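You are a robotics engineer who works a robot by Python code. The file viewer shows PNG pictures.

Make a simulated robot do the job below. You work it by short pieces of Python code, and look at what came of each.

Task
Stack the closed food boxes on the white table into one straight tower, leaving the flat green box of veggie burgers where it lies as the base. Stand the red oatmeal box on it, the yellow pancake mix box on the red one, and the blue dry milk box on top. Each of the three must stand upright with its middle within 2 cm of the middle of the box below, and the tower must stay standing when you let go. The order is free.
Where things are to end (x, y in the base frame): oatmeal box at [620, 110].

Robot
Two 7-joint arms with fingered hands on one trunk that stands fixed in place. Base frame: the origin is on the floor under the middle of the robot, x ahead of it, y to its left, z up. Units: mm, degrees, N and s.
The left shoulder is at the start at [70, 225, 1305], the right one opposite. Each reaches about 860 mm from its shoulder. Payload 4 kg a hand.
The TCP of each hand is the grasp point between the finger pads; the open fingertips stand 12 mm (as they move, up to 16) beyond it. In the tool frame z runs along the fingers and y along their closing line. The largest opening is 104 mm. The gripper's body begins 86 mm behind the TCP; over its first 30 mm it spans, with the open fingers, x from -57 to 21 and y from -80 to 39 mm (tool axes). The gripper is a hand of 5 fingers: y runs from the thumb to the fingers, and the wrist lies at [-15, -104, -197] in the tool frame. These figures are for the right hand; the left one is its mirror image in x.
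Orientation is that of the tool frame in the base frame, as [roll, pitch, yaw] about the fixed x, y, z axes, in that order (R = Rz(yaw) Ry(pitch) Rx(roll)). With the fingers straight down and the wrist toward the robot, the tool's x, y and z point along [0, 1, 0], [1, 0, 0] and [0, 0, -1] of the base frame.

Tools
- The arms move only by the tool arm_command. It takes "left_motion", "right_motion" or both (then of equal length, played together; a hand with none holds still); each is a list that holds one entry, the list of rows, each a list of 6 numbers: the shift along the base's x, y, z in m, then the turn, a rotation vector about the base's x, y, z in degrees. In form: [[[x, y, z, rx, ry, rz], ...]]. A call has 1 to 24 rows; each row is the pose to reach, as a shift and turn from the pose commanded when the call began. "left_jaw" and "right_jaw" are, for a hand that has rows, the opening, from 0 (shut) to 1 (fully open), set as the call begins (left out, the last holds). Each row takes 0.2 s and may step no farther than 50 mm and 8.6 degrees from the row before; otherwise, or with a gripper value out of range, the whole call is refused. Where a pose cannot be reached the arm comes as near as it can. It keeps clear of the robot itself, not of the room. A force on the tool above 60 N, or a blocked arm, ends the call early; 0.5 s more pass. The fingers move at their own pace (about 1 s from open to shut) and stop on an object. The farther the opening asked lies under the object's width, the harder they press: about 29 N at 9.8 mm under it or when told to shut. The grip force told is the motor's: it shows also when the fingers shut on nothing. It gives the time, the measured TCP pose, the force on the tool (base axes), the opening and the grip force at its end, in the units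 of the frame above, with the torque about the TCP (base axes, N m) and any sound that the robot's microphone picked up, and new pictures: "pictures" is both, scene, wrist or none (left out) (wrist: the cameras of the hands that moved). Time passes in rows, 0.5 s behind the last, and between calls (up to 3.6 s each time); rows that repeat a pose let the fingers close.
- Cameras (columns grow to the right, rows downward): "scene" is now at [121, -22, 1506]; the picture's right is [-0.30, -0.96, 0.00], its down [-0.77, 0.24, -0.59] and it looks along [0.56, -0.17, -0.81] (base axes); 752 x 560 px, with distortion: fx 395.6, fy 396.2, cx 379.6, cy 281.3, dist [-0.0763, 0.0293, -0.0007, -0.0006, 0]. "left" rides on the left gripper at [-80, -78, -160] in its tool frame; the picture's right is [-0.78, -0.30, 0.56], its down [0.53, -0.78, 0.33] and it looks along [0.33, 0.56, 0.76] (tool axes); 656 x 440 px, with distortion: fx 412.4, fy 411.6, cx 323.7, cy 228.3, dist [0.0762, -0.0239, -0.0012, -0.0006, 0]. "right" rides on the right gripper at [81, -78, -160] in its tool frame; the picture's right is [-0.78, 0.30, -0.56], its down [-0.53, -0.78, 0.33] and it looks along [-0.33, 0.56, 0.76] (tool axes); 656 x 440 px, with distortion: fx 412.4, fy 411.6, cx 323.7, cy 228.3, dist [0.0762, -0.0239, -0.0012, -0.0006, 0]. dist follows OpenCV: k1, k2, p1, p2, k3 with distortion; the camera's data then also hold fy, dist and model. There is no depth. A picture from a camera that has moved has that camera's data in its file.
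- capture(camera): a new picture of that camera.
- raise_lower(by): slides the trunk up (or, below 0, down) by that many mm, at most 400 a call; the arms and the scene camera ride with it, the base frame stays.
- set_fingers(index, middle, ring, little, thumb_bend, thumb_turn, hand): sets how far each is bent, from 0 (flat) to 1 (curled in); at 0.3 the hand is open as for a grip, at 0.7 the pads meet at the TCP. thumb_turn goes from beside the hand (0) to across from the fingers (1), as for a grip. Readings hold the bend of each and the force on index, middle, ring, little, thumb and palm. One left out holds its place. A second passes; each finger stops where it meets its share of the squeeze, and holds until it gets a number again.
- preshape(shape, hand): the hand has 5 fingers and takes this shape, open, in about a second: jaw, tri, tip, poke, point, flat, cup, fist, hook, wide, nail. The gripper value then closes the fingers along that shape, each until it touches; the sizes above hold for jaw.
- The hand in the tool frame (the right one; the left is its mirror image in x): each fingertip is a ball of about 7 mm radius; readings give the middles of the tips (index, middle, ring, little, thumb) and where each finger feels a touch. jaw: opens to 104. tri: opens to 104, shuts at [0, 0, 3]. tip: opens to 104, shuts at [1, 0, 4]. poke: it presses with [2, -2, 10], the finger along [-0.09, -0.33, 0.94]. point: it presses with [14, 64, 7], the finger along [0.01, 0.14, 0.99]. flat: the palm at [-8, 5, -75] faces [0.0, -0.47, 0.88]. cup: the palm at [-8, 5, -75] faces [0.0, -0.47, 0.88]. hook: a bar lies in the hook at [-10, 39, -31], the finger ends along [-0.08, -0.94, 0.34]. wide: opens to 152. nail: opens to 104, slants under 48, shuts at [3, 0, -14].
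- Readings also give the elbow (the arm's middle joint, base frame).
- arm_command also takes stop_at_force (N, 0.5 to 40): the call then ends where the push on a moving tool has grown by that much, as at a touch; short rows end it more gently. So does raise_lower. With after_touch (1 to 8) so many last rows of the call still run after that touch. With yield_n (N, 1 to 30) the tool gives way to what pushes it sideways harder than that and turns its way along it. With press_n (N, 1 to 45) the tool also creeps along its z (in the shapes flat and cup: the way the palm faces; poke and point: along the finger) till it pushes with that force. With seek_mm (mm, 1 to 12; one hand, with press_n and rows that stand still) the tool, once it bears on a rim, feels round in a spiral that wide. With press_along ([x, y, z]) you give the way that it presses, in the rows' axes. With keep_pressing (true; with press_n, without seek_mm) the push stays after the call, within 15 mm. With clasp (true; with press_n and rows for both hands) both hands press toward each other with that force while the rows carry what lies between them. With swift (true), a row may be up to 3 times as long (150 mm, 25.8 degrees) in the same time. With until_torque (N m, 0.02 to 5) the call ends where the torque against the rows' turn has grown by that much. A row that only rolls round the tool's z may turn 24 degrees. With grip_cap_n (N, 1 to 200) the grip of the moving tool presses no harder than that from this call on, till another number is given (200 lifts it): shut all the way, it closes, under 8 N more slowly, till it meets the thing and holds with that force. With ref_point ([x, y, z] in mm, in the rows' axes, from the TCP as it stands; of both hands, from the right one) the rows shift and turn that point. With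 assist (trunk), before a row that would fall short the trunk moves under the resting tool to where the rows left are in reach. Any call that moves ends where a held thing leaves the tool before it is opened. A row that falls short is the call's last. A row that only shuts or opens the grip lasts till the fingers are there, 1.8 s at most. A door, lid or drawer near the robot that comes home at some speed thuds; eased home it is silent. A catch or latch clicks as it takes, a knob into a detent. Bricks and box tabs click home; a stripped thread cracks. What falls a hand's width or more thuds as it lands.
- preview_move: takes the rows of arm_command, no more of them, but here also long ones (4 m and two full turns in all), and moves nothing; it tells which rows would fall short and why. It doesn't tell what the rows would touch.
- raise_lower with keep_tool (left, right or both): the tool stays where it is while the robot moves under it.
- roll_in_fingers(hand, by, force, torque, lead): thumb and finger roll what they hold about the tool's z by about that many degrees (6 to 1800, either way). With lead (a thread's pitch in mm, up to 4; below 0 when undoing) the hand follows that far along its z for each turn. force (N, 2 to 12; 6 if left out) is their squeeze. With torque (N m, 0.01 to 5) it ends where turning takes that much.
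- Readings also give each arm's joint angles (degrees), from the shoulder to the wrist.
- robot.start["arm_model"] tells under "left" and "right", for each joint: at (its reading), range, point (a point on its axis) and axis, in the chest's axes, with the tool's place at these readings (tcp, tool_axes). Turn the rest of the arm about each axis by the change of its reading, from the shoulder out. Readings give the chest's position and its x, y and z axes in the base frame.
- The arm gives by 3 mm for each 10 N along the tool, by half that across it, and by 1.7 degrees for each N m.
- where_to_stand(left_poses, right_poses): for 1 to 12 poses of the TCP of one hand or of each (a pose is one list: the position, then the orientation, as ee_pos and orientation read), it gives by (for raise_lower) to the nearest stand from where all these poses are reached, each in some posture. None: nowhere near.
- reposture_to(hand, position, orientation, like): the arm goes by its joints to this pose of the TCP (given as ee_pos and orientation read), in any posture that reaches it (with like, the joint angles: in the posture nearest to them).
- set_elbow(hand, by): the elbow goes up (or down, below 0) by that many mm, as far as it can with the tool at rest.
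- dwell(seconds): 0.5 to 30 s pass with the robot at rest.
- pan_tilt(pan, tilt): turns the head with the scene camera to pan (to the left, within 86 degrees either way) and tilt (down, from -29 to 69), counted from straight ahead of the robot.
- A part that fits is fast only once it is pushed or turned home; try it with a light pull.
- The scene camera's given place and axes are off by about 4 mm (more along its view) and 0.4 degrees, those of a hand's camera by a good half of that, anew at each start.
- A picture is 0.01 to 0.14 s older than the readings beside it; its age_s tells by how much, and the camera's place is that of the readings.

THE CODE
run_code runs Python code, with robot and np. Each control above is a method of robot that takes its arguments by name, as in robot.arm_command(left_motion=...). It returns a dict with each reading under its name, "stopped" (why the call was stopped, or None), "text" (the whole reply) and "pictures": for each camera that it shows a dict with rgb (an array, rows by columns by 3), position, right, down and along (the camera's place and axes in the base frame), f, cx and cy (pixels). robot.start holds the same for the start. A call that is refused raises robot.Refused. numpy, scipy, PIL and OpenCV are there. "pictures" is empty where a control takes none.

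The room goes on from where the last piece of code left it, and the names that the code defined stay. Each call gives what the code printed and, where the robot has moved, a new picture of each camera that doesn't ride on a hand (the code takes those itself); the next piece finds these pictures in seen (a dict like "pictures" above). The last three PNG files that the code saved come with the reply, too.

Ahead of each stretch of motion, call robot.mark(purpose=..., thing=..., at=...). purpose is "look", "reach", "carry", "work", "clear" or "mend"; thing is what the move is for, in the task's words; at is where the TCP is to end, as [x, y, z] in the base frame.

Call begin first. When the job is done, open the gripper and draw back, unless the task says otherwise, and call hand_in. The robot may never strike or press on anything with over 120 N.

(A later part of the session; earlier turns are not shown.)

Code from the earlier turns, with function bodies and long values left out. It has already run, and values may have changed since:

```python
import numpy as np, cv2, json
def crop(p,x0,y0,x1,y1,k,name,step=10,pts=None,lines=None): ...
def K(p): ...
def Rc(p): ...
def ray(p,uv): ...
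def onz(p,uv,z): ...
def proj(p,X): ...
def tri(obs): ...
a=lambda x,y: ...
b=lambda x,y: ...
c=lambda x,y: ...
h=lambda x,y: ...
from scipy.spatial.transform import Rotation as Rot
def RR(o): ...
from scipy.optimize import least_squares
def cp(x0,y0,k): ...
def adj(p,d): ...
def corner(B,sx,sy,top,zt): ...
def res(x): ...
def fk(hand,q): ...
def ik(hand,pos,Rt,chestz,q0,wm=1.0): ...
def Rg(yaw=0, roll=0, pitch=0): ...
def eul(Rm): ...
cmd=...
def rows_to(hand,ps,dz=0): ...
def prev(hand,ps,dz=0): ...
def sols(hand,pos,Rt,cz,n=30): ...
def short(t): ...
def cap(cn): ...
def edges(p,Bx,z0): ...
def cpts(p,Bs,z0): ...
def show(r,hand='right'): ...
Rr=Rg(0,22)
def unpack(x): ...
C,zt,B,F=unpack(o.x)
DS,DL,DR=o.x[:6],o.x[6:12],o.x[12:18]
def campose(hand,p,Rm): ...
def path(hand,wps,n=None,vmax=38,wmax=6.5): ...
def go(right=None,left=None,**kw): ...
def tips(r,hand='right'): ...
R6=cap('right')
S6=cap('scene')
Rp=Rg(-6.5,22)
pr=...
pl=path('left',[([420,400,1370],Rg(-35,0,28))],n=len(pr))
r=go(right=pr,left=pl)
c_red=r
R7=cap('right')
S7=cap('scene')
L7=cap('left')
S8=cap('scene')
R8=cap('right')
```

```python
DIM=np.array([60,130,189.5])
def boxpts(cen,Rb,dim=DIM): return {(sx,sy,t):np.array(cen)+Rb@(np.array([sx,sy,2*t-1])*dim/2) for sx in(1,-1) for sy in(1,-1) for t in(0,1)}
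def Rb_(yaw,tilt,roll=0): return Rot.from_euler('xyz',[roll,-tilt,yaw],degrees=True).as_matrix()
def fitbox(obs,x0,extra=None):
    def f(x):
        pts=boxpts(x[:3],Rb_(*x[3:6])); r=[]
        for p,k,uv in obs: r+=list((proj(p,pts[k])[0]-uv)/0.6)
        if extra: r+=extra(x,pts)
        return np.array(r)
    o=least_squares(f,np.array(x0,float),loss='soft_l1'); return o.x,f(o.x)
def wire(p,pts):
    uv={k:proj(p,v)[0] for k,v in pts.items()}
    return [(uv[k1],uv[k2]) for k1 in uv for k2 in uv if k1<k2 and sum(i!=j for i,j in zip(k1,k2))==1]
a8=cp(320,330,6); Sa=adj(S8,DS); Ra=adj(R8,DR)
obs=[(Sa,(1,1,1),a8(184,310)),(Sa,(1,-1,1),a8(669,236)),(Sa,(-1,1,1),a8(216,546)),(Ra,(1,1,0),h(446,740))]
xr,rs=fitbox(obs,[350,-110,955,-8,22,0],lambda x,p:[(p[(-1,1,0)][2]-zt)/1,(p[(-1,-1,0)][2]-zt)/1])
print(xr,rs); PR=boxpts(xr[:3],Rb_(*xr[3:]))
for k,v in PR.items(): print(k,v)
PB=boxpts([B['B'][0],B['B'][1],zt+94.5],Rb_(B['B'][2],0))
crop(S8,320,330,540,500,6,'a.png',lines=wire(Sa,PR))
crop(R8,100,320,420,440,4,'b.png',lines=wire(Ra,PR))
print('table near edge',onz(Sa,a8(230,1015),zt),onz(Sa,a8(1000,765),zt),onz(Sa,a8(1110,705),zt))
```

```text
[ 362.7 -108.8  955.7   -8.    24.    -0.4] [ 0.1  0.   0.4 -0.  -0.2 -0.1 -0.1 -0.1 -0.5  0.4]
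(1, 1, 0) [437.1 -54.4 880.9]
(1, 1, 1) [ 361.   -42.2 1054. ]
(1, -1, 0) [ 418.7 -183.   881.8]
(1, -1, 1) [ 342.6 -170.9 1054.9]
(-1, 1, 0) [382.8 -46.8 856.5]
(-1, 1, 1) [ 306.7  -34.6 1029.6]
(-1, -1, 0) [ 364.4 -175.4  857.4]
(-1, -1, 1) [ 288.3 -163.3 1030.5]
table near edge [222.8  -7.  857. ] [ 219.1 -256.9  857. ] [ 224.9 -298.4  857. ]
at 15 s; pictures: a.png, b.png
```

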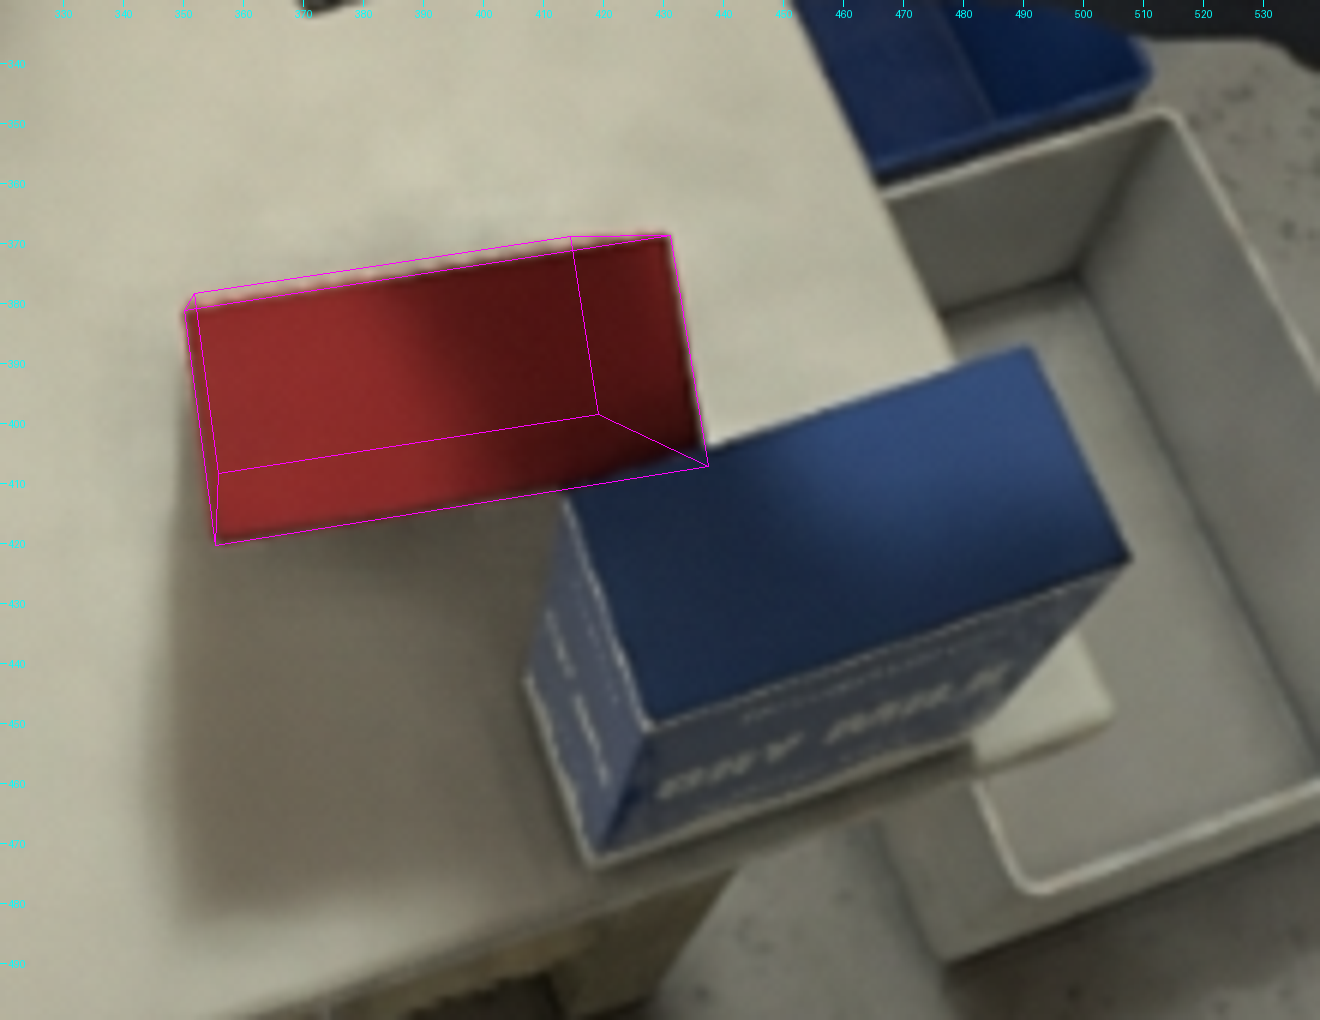

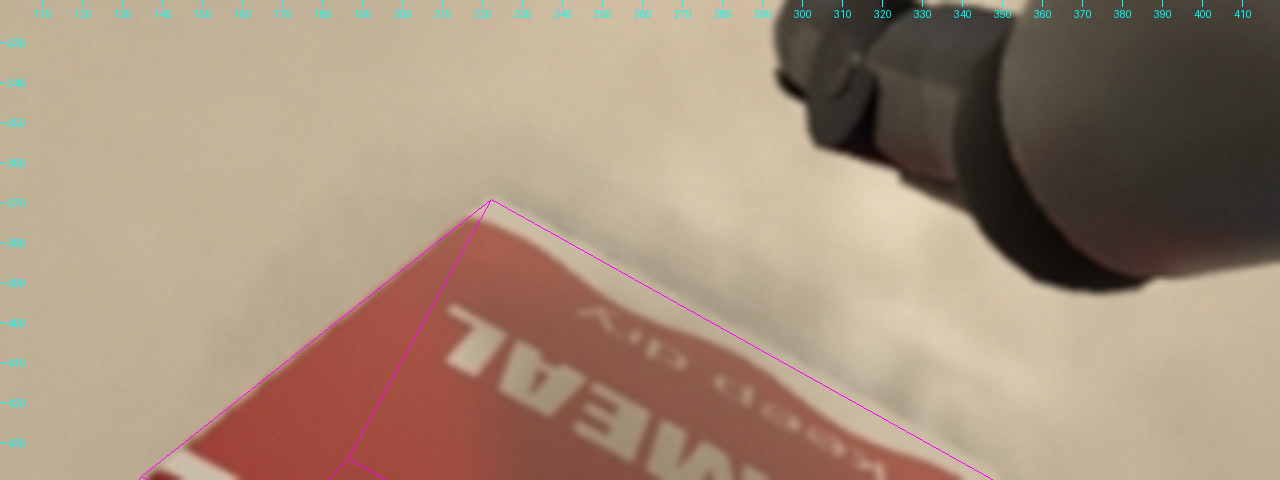

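```python
print(cmd['right'][0],eul(cmd['right'][1]))
piv=(PR[(-1,1,0)]+PR[(-1,-1,0)])/2; U=np.array([np.cos(np.radians(-8)),np.sin(np.radians(-8)),0]); V=np.array([-U[1],U[0],0])
def uvz(u,v,z): p=piv+u*U+v*V; p[2]=z; return p
for ro in [0,5,10]:
    Rm=Rg(-8,ro)
    ps=[(uvz(0,0,1100),Rg(-5,10)),(uvz(-39,0,1078),Rm),(uvz(-39,0,1018),Rm),(uvz(30,0,1013),Rm),(uvz(30,0,1060),Rm),([520,0,1090],Rm),([625,106,1080],Rm),([625,106,1045],Rm),([625,106,1120],Rm)]
    print(ro,short(prev('right',ps)))
    q=np.array(c_red['right_joint angles'])
    for p,Rt in ps[:5]:
        q,e,mg,el=ik('right',p,Rt,1440,q); print('   ',np.array(p),q,round(e,1),round(mg))
```

```text
[ 431.9 -101.6 1104. ] [179.9, -22.499999999999986, 89.00000000000001]
0 every row is in reach
    [ 373.6 -111.1 1100. ] [ 42.4  48.3 -79.2 140.2  13.1 -88.1  93.4] 0.0 4
    [ 335.  -105.7 1078. ] [  51.6   37.7  -97.5  139.8   11.1 -105.3  104.5] 0.0 4
    [ 335.  -105.7 1018. ] [ 28.4  38.4 -82.9 131.4  -4.4 -97.2  90.6] 0.0 13
    [ 403.3 -115.3 1013. ] [ 27.1  37.3 -70.4 122.9   1.1 -89.2  80.8] 0.0 21
    [ 403.3 -115.3 1060. ] [ 38.9  39.5 -76.9 129.1   9.6 -95.5  86.3] 0.0 15
5 every row is in reach
    [ 373.6 -111.1 1100. ] [ 42.4  48.3 -79.2 140.2  13.1 -88.1  93.4] 0.0 4
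    [ 335.  -105.7 1078. ] [  26.3   40.3  -73.2  141.2   -0.2 -100.6   86.6] 0.0 3
    [ 335.  -105.7 1018. ] [ 11.8  38.6 -65.9 132.7  -9.7 -89.2  80.8] 0.0 11
    [ 403.3 -115.3 1013. ] [ 12.1  34.5 -53.6 124.   -2.6 -83.1  70.4] 0.0 20
    [ 403.3 -115.3 1060. ] [ 22.   37.9 -58.9 130.3   4.3 -90.9  75.2] 0.0 14
10 every row is in reach
    [ 373.6 -111.1 1100. ] [ 42.4  48.3 -79.2 140.2  13.1 -88.1  93.4] 0.0 4
    [ 335.  -105.7 1078. ] [ 21.1  43.4 -68.6 142.3  -1.  -93.4  86.9] 0.0 2
    [ 335.  -105.7 1018. ] [  8.   41.2 -62.3 133.4  -9.2 -82.1  82.4] 0.0 11
    [ 403.3 -115.3 1013. ] [ 10.6  37.5 -52.3 124.7  -0.4 -76.9  73.4] 0.0 19
    [ 403.3 -115.3 1060. ] [ 19.7  40.9 -56.8 131.2   5.7 -84.5  77.6] 0.0 13
at 15 s; pictures: scene
```

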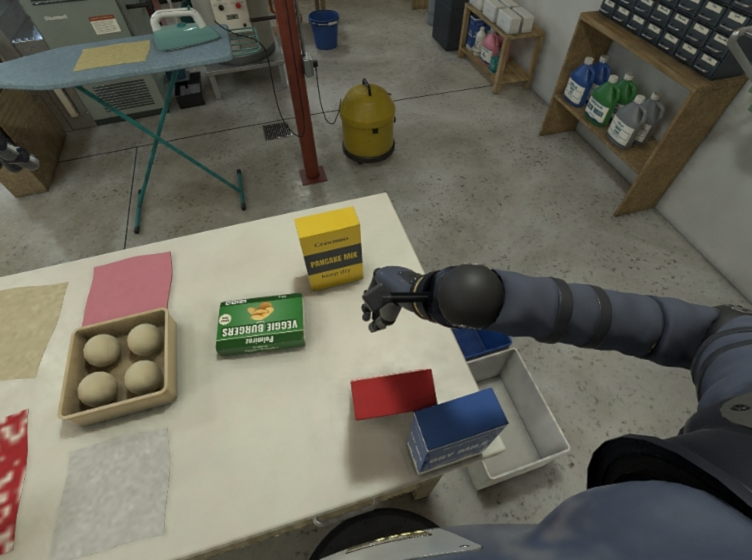

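```python
robot.mark(purpose='mend',thing='red oatmeal box',at=uvz(-39,0,1018).round().tolist())
Rv=Rg(-8,0)
pr=path('right',[(uvz(0,0,1100),Rg(-5,10)),(uvz(-39,0,1080),Rv)],n=8)
pl=path('left',[([420,400,1370],Rg(-35,0,28))],n=8)
print(short(prev('right',pr)),short(prev('left',pl)))
r=go(right=pr,left=pl,right_jaw=1.0,grip_cap_n=200); show(r); print(r['left_ee_pos'],r['left_orientation'])
R9=cap('right'); S9=cap('scene'); L9=cap('left'); print(tips(r))
crop(R9,0,0,656,440,2,'a.png',step=50,lines=wire(adj(R9,DR),PR)+wire(adj(R9,DR),PB))
crop(S9,320,300,540,500,6,'b.png',pts=proj(adj(S9,DS),tips(r)),lines=wire(adj(S9,DS),PR))
crop(L9,0,0,656,440,2,'c.png',step=50,pts=cpts(adj(L9,DL),[B['G'],B['Y']],zt))
```

```text
every row is in reach every row is in reach
time_s: 17.1
right_ee_pos: [331.4, -104.0, 1079.5]
right_orientation: [-179.9, 0.4, 81.9]
right_force: [-0.5, -0.1, -0.3]
right_ft_torque: [0.02, 0.03, 0.02]
right_opening: 96.9
right_grasp_force: 0.0
right_shape: jaw
right_bend: [0.3, 0.3, 0.3, 0.32, 0.34, 0.97]
right_finger forces: [0.0, 0.1, 0.0, 0.0, 0.0, 0.0]
right_fingertips: [[6.8, 57.7, 3.1], [-11.6, 59.2, 4.2], [-27.2, 60.0, -0.9], [-43.2, 55.1, -17.2], [0.3, -59.7, 1.5]]
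right_joint angles: [27.1, 35.0, -73.6, 140.0, -1.2, -108.9, 82.6]
right_elbow: [203.2, -399.3, 1191.0]
right joints allow a turn about the tool's z of: [40.0, -330.0]
trunk travel left (down, up): [-934.0, 6.0]
chest position: [0.9, -0.2, 1438.7]
[421.0, 403.7, 1371.3] [152.1, 0.3, 54.9]
[[ 389.5 -105.4 1076.3]
 [ 388.4 -123.9 1075.3]
 [ 387.  -139.4 1080.5]
 [ 379.9 -154.4 1096.9]
 [ 272.3  -95.3 1078.1]]
at 18 s; pictures: scene, a.png, b.png, c.png
```

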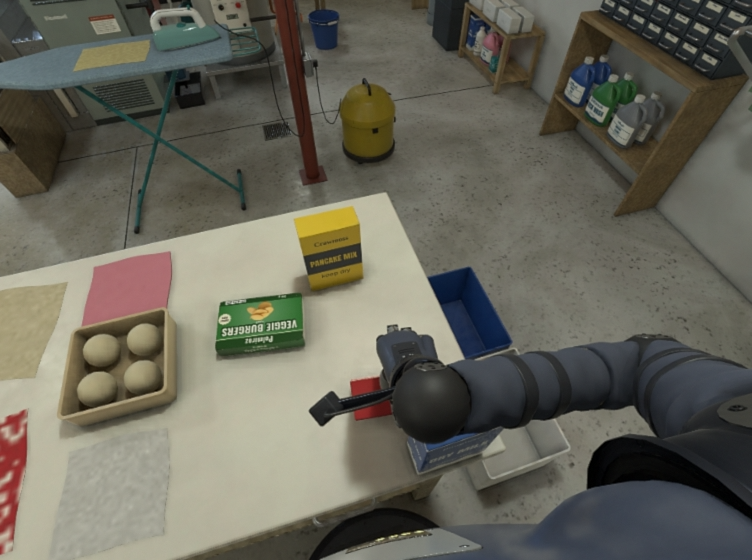

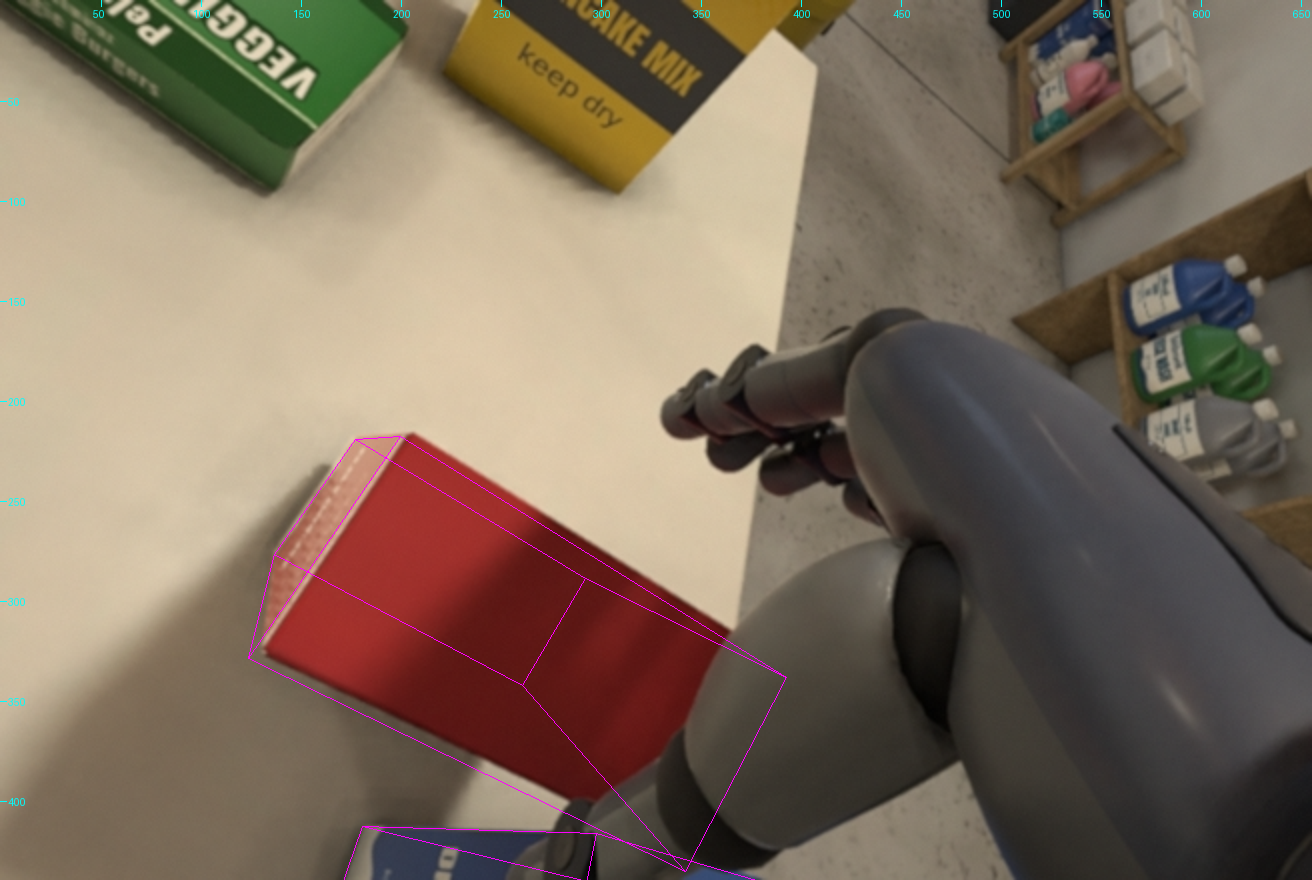

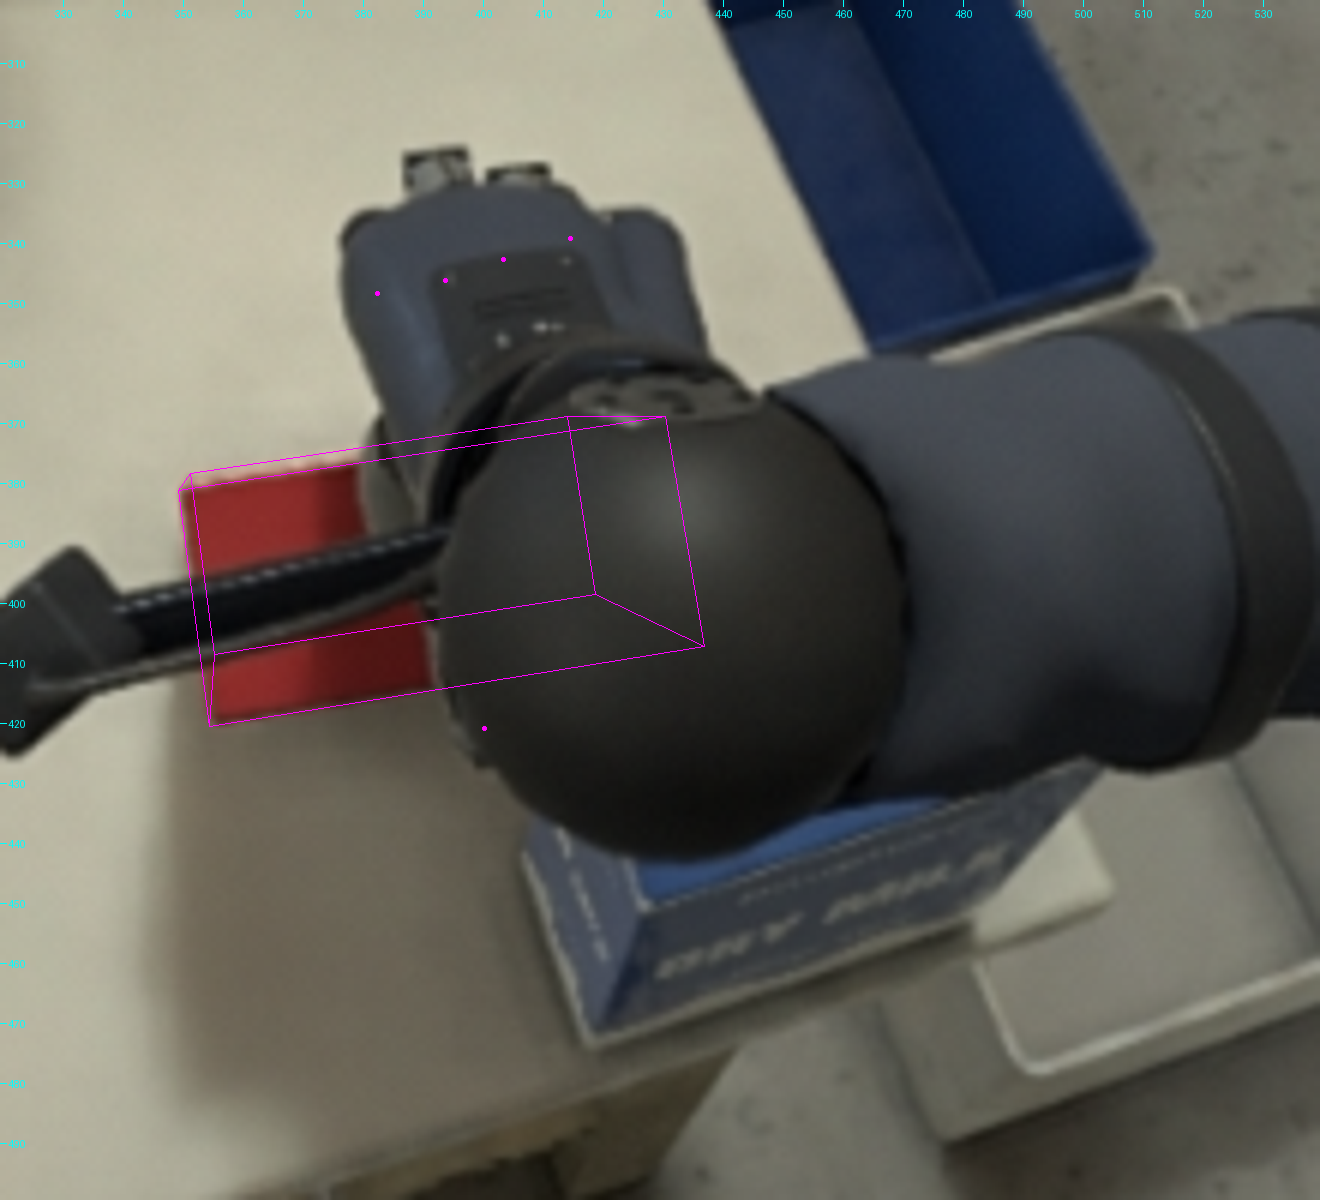

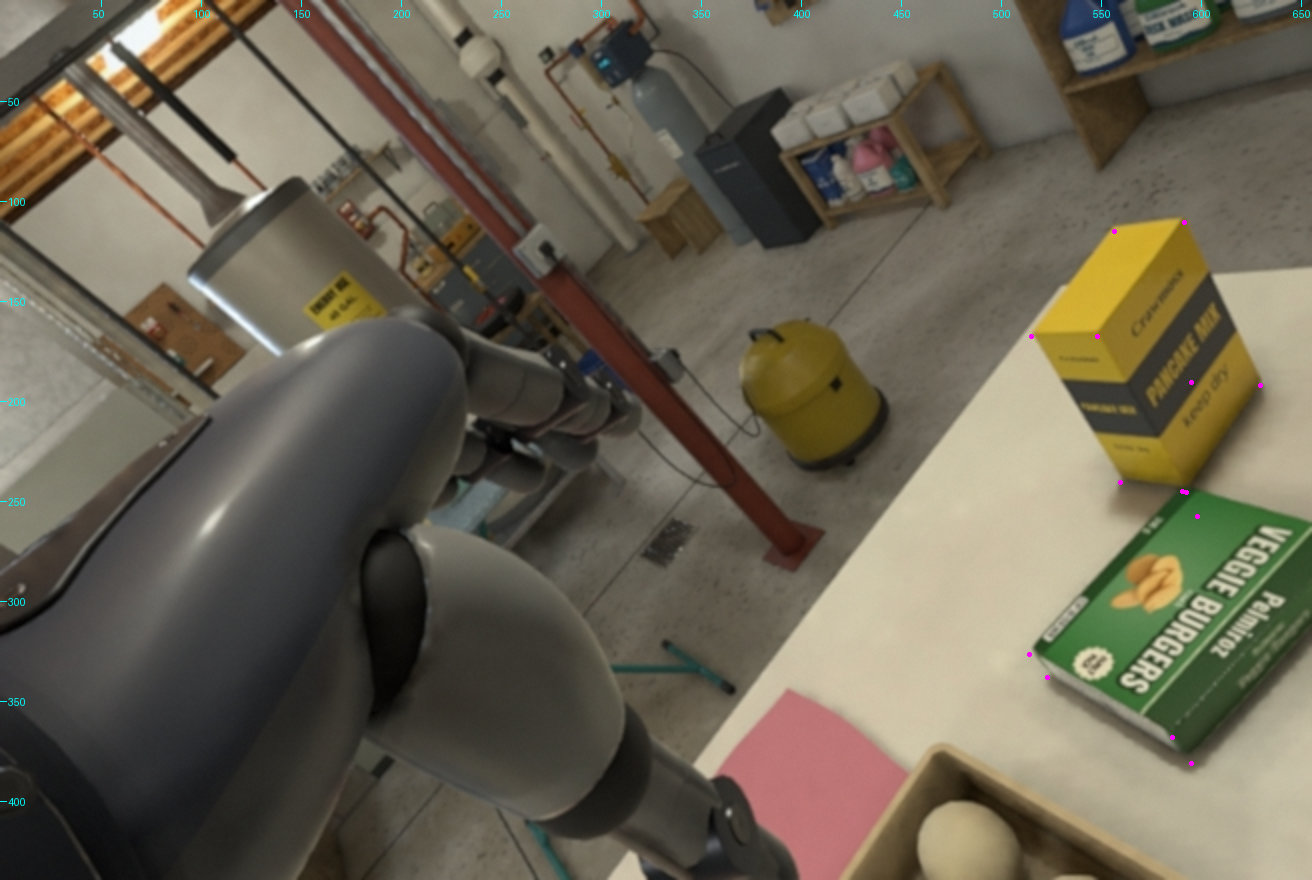

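```python
def sync(r,hand='right'): cmd[hand]=(np.array(r[hand+'_ee_pos']),RR(r[hand+'_orientation']))
sync(r)
r=go(right=path('right',[(uvz(-37,0,1018),Rv)],n=5),stop_at_force=4)
print(r['stopped'],r['right_ee_pos'],r['right_force'],r['right_finger forces'])
if not r['stopped'] and max(r['right_finger forces'])<1:
    robot.mark(purpose='mend',thing='red oatmeal box',at=uvz(31,0,1014).round().tolist())
    r=go(right=path('right',[(uvz(0,0,1020),Rv),(uvz(31,0,1015),Rv)],n=10),right_jaw=0.76,stop_at_force=8)
show(r)
R10=cap('right'); S10=cap('scene')
cen=uvz(30,0,zt+94.75); PU=boxpts(cen,Rb_(-8,0))
crop(R10,0,0,656,440,2,'a.png',step=50,lines=wire(adj(R10,DR),PU))
crop(S10,320,300,540,500,6,'b.png',lines=wire(adj(S10,DS),PU),pts=cpts(adj(S10,DS),[B['B']],zt))
```

```text
None [339.5, -103.1, 1017.9] [1.1, -0.3, -0.7] [0.0, 0.1, 0.0, 0.1, 0.1, 0.0]
time_s: 25.7
right_ee_pos: [370.4, -108.9, 1020.1]
right_orientation: [-179.9, 0.0, 81.9]
right_force: [0.3, -0.4, 0.3]
right_ft_torque: [-0.02, -0.03, 0.01]
right_opening: 75.9
right_grasp_force: 0.1
right_shape: jaw
right_bend: [0.39, 0.4, 0.4, 0.39, 0.42, 0.99]
right_finger forces: [0.0, 0.0, 0.0, 0.6, 0.0, 0.0]
right_fingertips: [[6.6, 46.6, 4.7], [-10.6, 45.9, 3.6], [-26.8, 47.5, 0.2], [-42.5, 48.8, -14.5], [-0.1, -46.5, 3.6]]
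right_touch: [-, -, -, [-45.4, 33.1, -37.4], -]
right_joint angles: [25.7, 37.5, -73.5, 127.5, -1.8, -93.3, 83.5]
right_elbow: [193.9, -411.0, 1197.8]
right joints allow a turn about the tool's z of: [30.0, -290.0]
trunk travel left (down, up): [-935.0, 5.0]
chest position: [0.0, 0.0, 1440.0]
stopped in row 6 (right hand): the held thing left the tool; the commanded pose is now the measured one
at 26 s; pictures: scene, a.png, b.png
```

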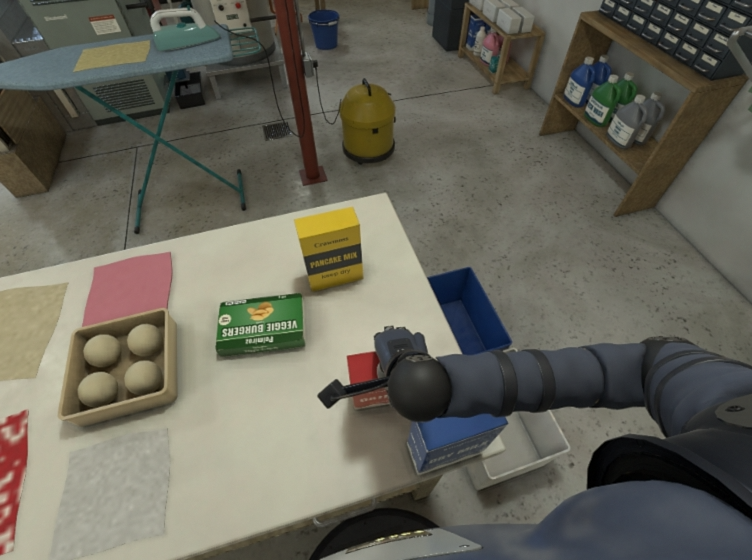

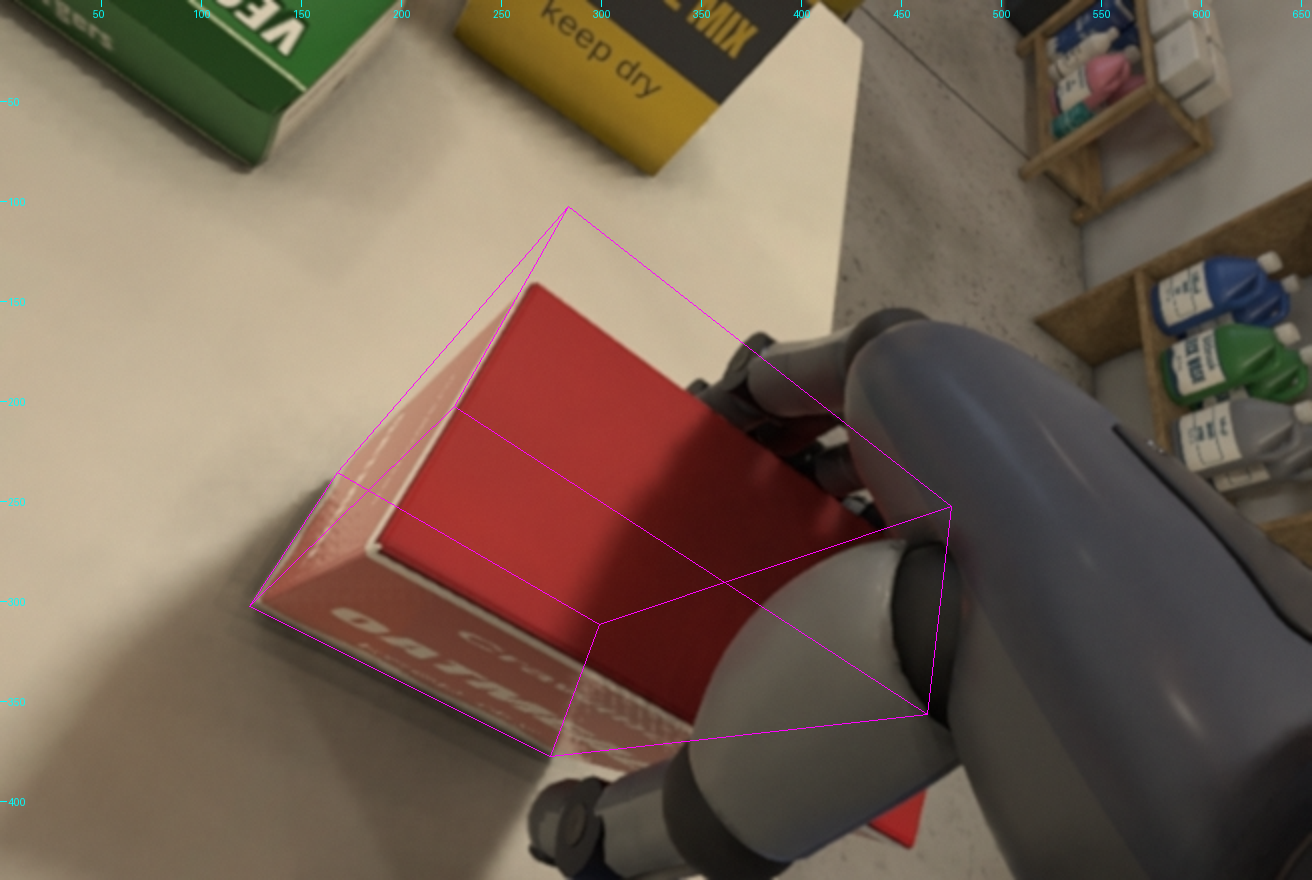

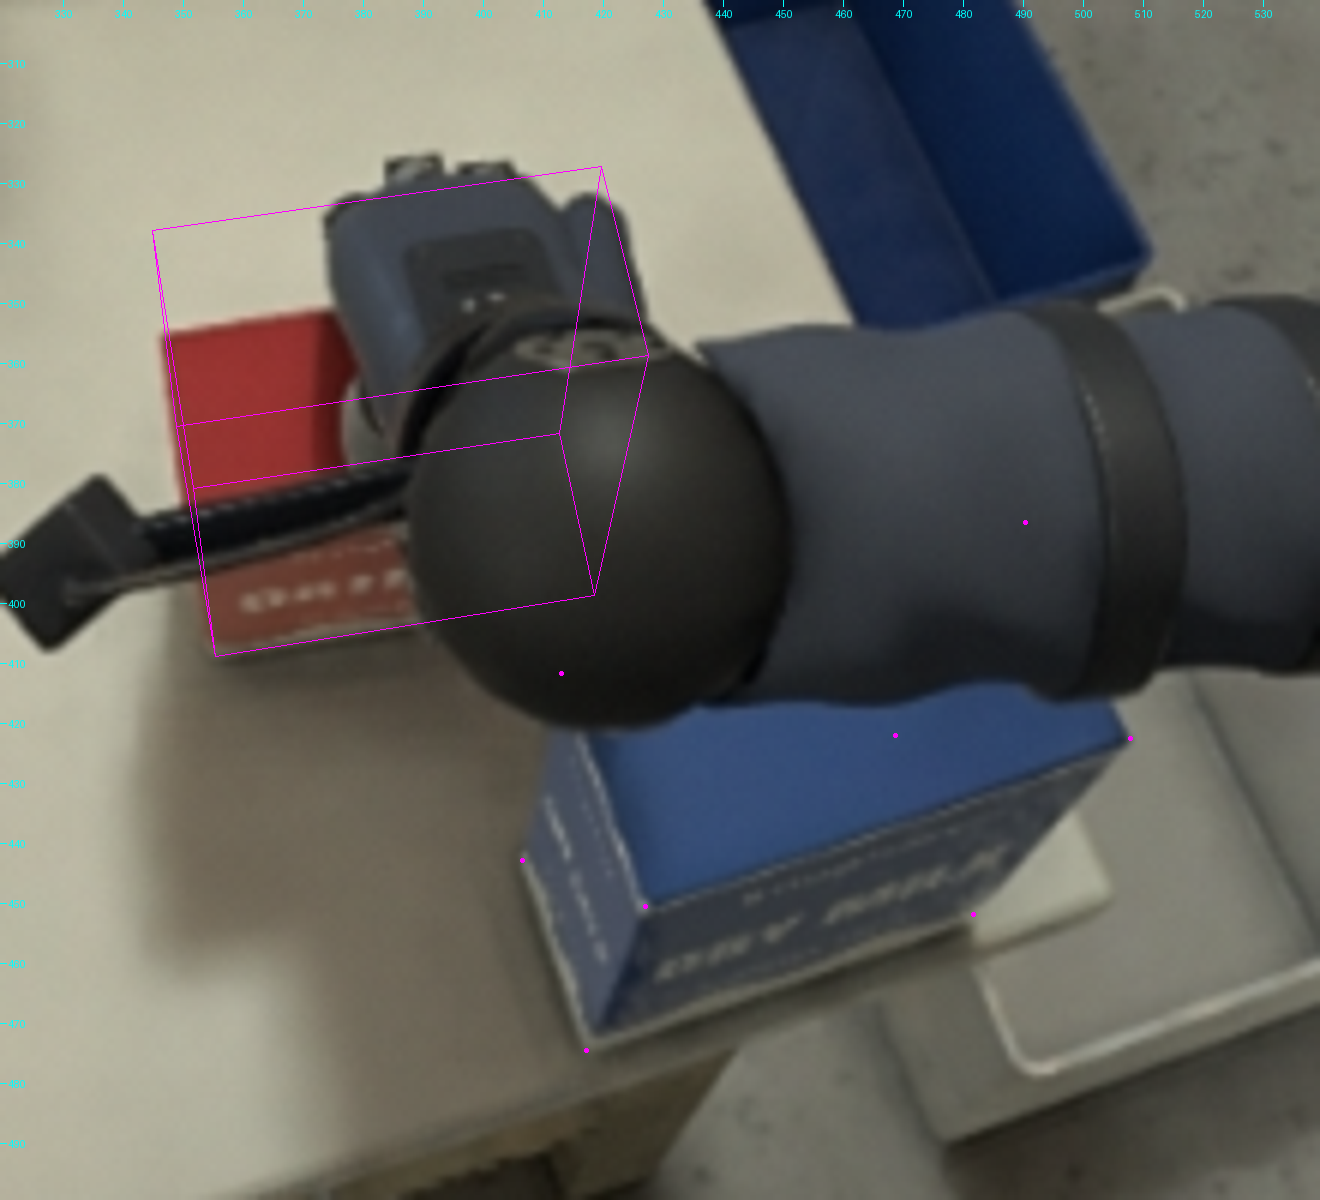

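```python
sync(r)
r=go(right=path('right',[(uvz(32,0,1021),Rv)],n=6),stop_at_force=8)
show(r)
R10=cap('right'); S10=cap('scene')
crop(R10,0,0,656,440,2,'a.png',step=50,lines=wire(adj(R10,DR),PU))
crop(S10,320,300,540,500,6,'b.png',lines=wire(adj(S10,DS),PU),pts=cpts(adj(S10,DS),[B['B']],zt))
```

```text
time_s: 28.1
right_ee_pos: [404.1, -115.4, 1020.4]
right_orientation: [-179.9, 0.0, 81.9]
right_force: [-0.2, 0.1, -0.1]
right_ft_torque: [0.01, -0.03, -0.01]
right_opening: 76.0
right_grasp_force: 0.1
right_shape: jaw
right_bend: [0.39, 0.4, 0.4, 0.4, 0.42, 0.99]
right_finger forces: [0.0, 0.0, 0.1, 0.0, 0.0, 0.1]
right_fingertips: [[6.6, 46.6, 4.7], [-10.6, 45.9, 3.6], [-26.8, 47.5, 0.2], [-42.7, 47.8, -15.7], [-0.1, -46.5, 3.6]]
right_joint angles: [28.2, 37.7, -70.3, 123.6, 2.5, -89.9, 80.8]
right_elbow: [206.1, -409.5, 1201.8]
right joints allow a turn about the tool's z of: [60.0, -270.0]
trunk travel left (down, up): [-935.0, 5.0]
chest position: [0.2, 0.0, 1440.0]
at 28 s; pictures: scene, a.png, b.png
```

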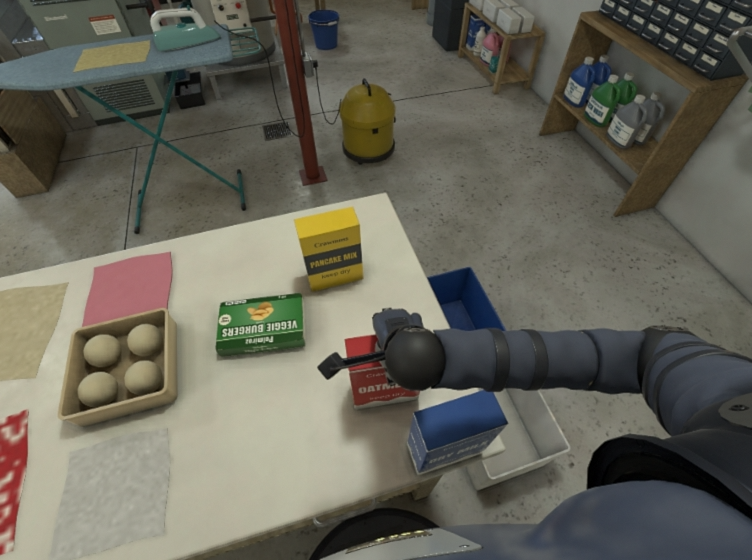

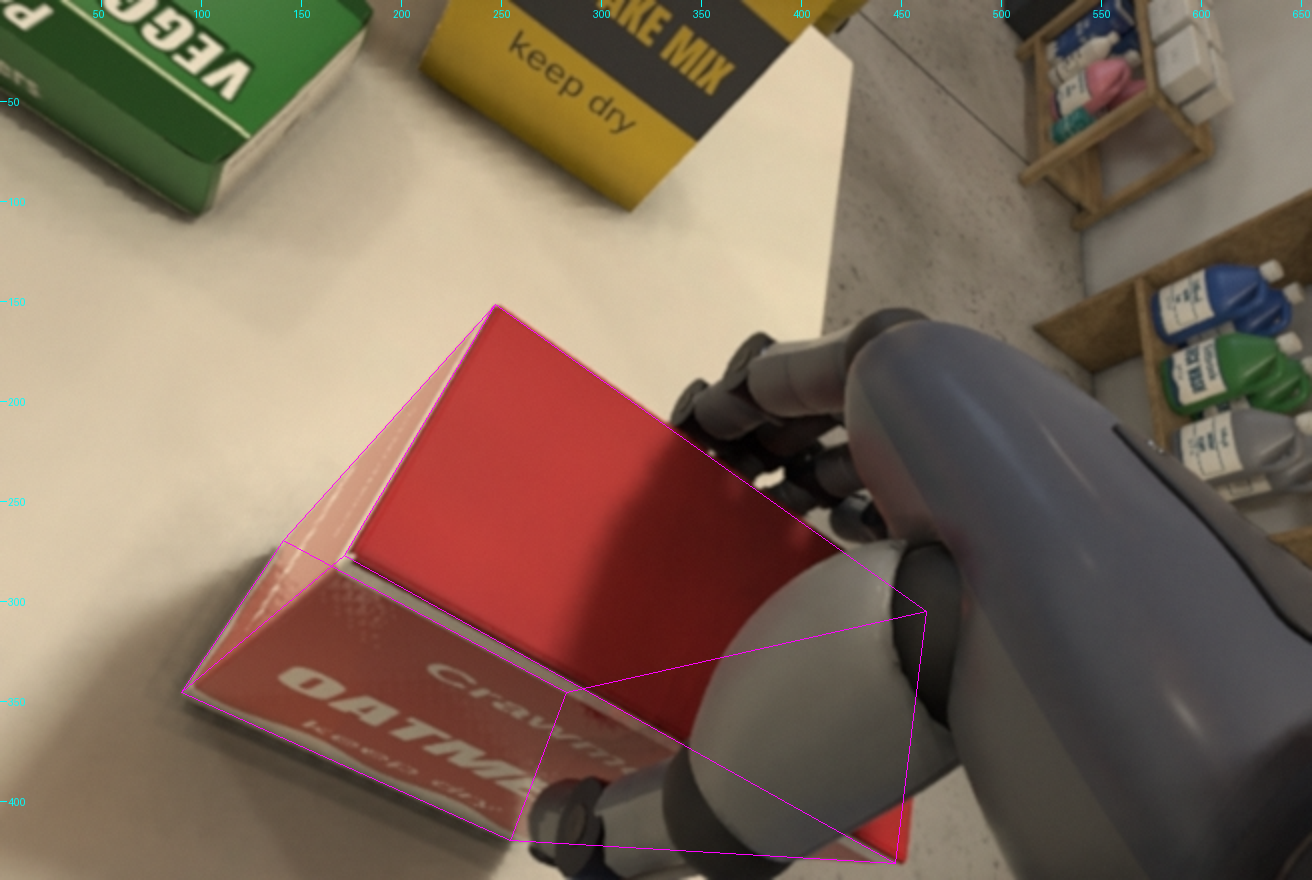

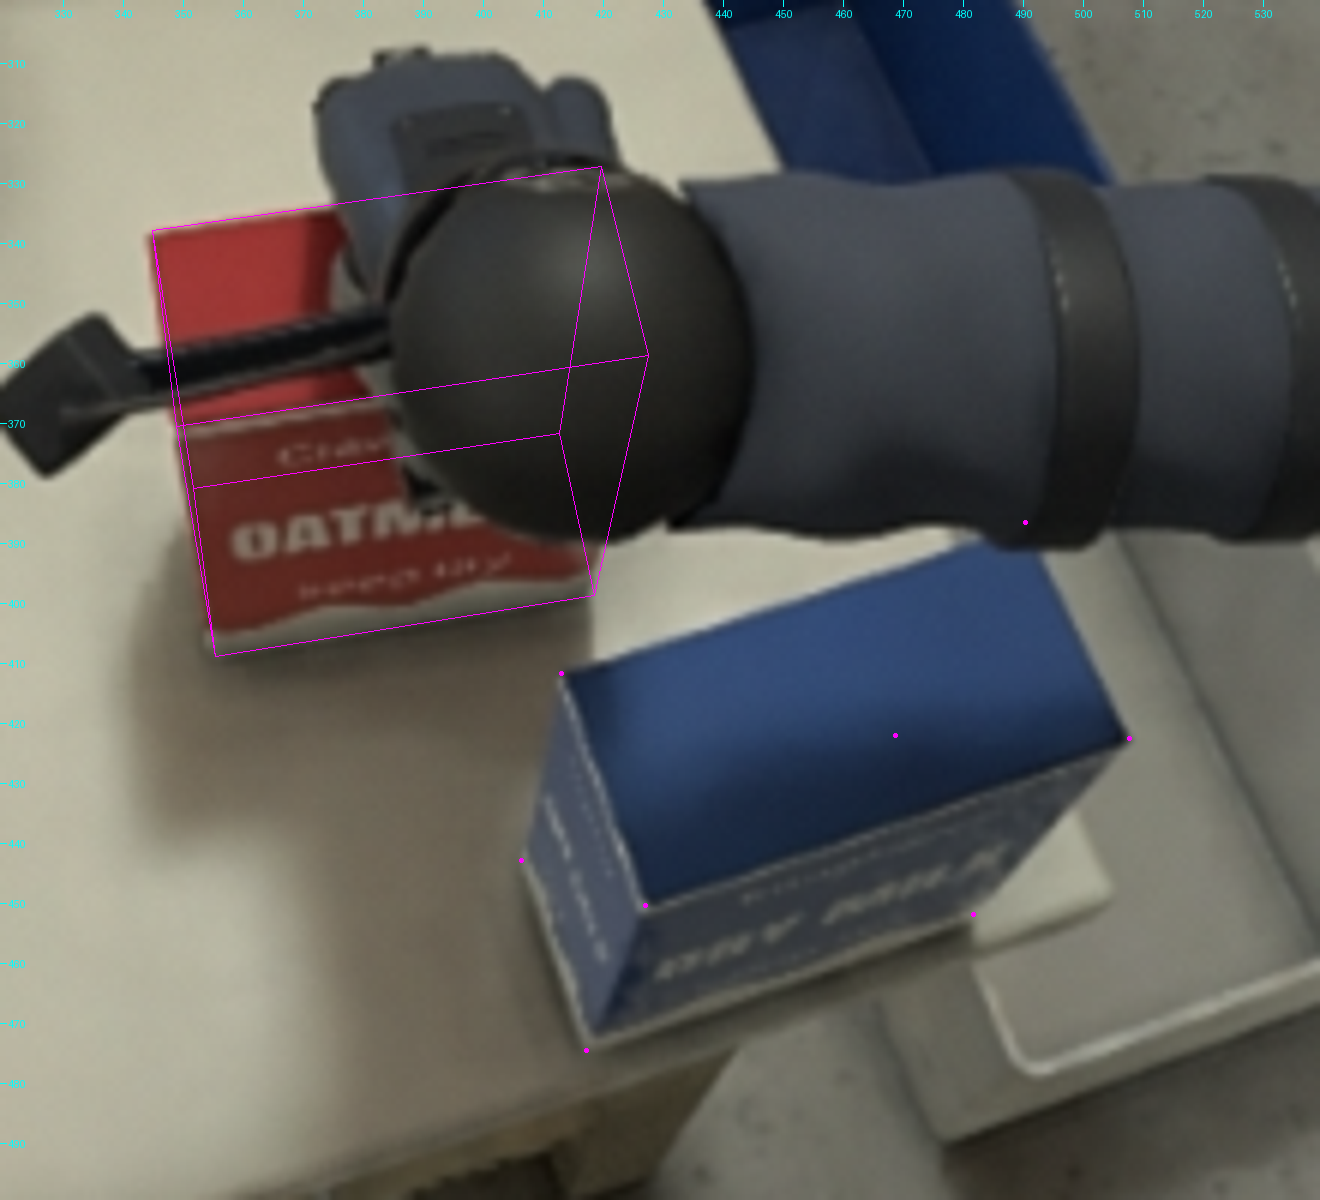

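```python
robot.mark(purpose='mend',thing='red oatmeal box',at=uvz(32,0,1031).round().tolist())
r=go(right=[cmd['right']]*5,right_jaw=0.0); show(r); g_red=r
R11=cap('right')
ok=r['right_grasp_force']>20
if ok:
    p0=cmd['right'][0]
    r=go(right=[(p0+[0,0,d],Rv) for d in (3,8,12,12,12)]); print(); show(r)
    R12=cap('right')
    crop(R12,60,100,480,440,3,'b.png',step=20)
crop(R11,60,100,480,440,3,'a.png',step=20)
```

```text
time_s: 30.2
right_ee_pos: [404.4, -115.4, 1020.5]
right_orientation: [-179.7, -0.1, 82.0]
right_force: [0.3, -0.7, 0.4]
right_mean force: [0.17, -0.03, 0.22]
right_ft_torque: [0.02, 0.08, 0.12]
right_opening: 46.5
right_grasp_force: 29.0
right_shape: jaw
right_bend: [0.52, 0.52, 0.52, 0.53, 0.53, 1.0]
right_finger forces: [14.9, 8.4, 3.5, 1.3, 28.3, 0.1]
right_fingertips: [[5.4, 30.5, 3.8], [-11.1, 31.1, 3.9], [-27.6, 30.9, -0.2], [-42.8, 30.6, -12.6], [-0.2, -36.7, 2.8]]
right_touch: [[5.8, 26.4, 3.6], [-11.2, 25.5, 4.4], [-28.4, 25.6, 0.7], [-42.7, 26.9, -12.0], [-0.7, -34.1, 2.8]]
right_joint angles: [28.3, 37.8, -70.3, 123.6, 2.7, -89.8, 80.6]
right_elbow: [206.1, -412.3, 1199.7]
right joints allow a turn about the tool's z of: [60.0, -270.0]
trunk travel left (down, up): [-935.0, 5.0]
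chest position: [0.3, -0.1, 1440.0]

time_s: 31.3
right_ee_pos: [407.6, -116.4, 1030.7]
right_orientation: [-180.0, 0.0, 82.0]
right_force: [0.1, 0.3, -5.8]
right_mean force: [0.04, -0.17, -5.71]
right_ft_torque: [0.0, -0.02, 0.0]
right_opening: 44.4
right_grasp_force: 29.3
right_shape: jaw
right_bend: [0.52, 0.52, 0.52, 0.54, 0.55, 0.99]
right_finger forces: [15.5, 8.6, 3.4, 0.8, 28.3, 0.1]
right_fingertips: [[6.1, 30.6, 4.4], [-11.1, 31.1, 3.9], [-27.1, 29.9, 0.1], [-42.8, 30.6, -12.6], [1.2, -37.1, 2.6]]
right_touch: [[5.7, 27.5, 4.1], [-11.1, 26.6, 4.2], [-27.3, 25.9, 0.0], [-42.8, 25.7, -11.5], [2.0, -32.0, 2.5]]
right_joint angles: [28.9, 37.8, -69.5, 124.9, 3.5, -91.4, 80.1]
right_elbow: [208.0, -414.7, 1203.2]
right joints allow a turn about the tool's z of: [30.0, -270.0]
trunk travel left (down, up): [-935.0, 5.0]
chest position: [0.4, -0.1, 1441.2]
at 31 s; pictures: scene, b.png, a.png
```

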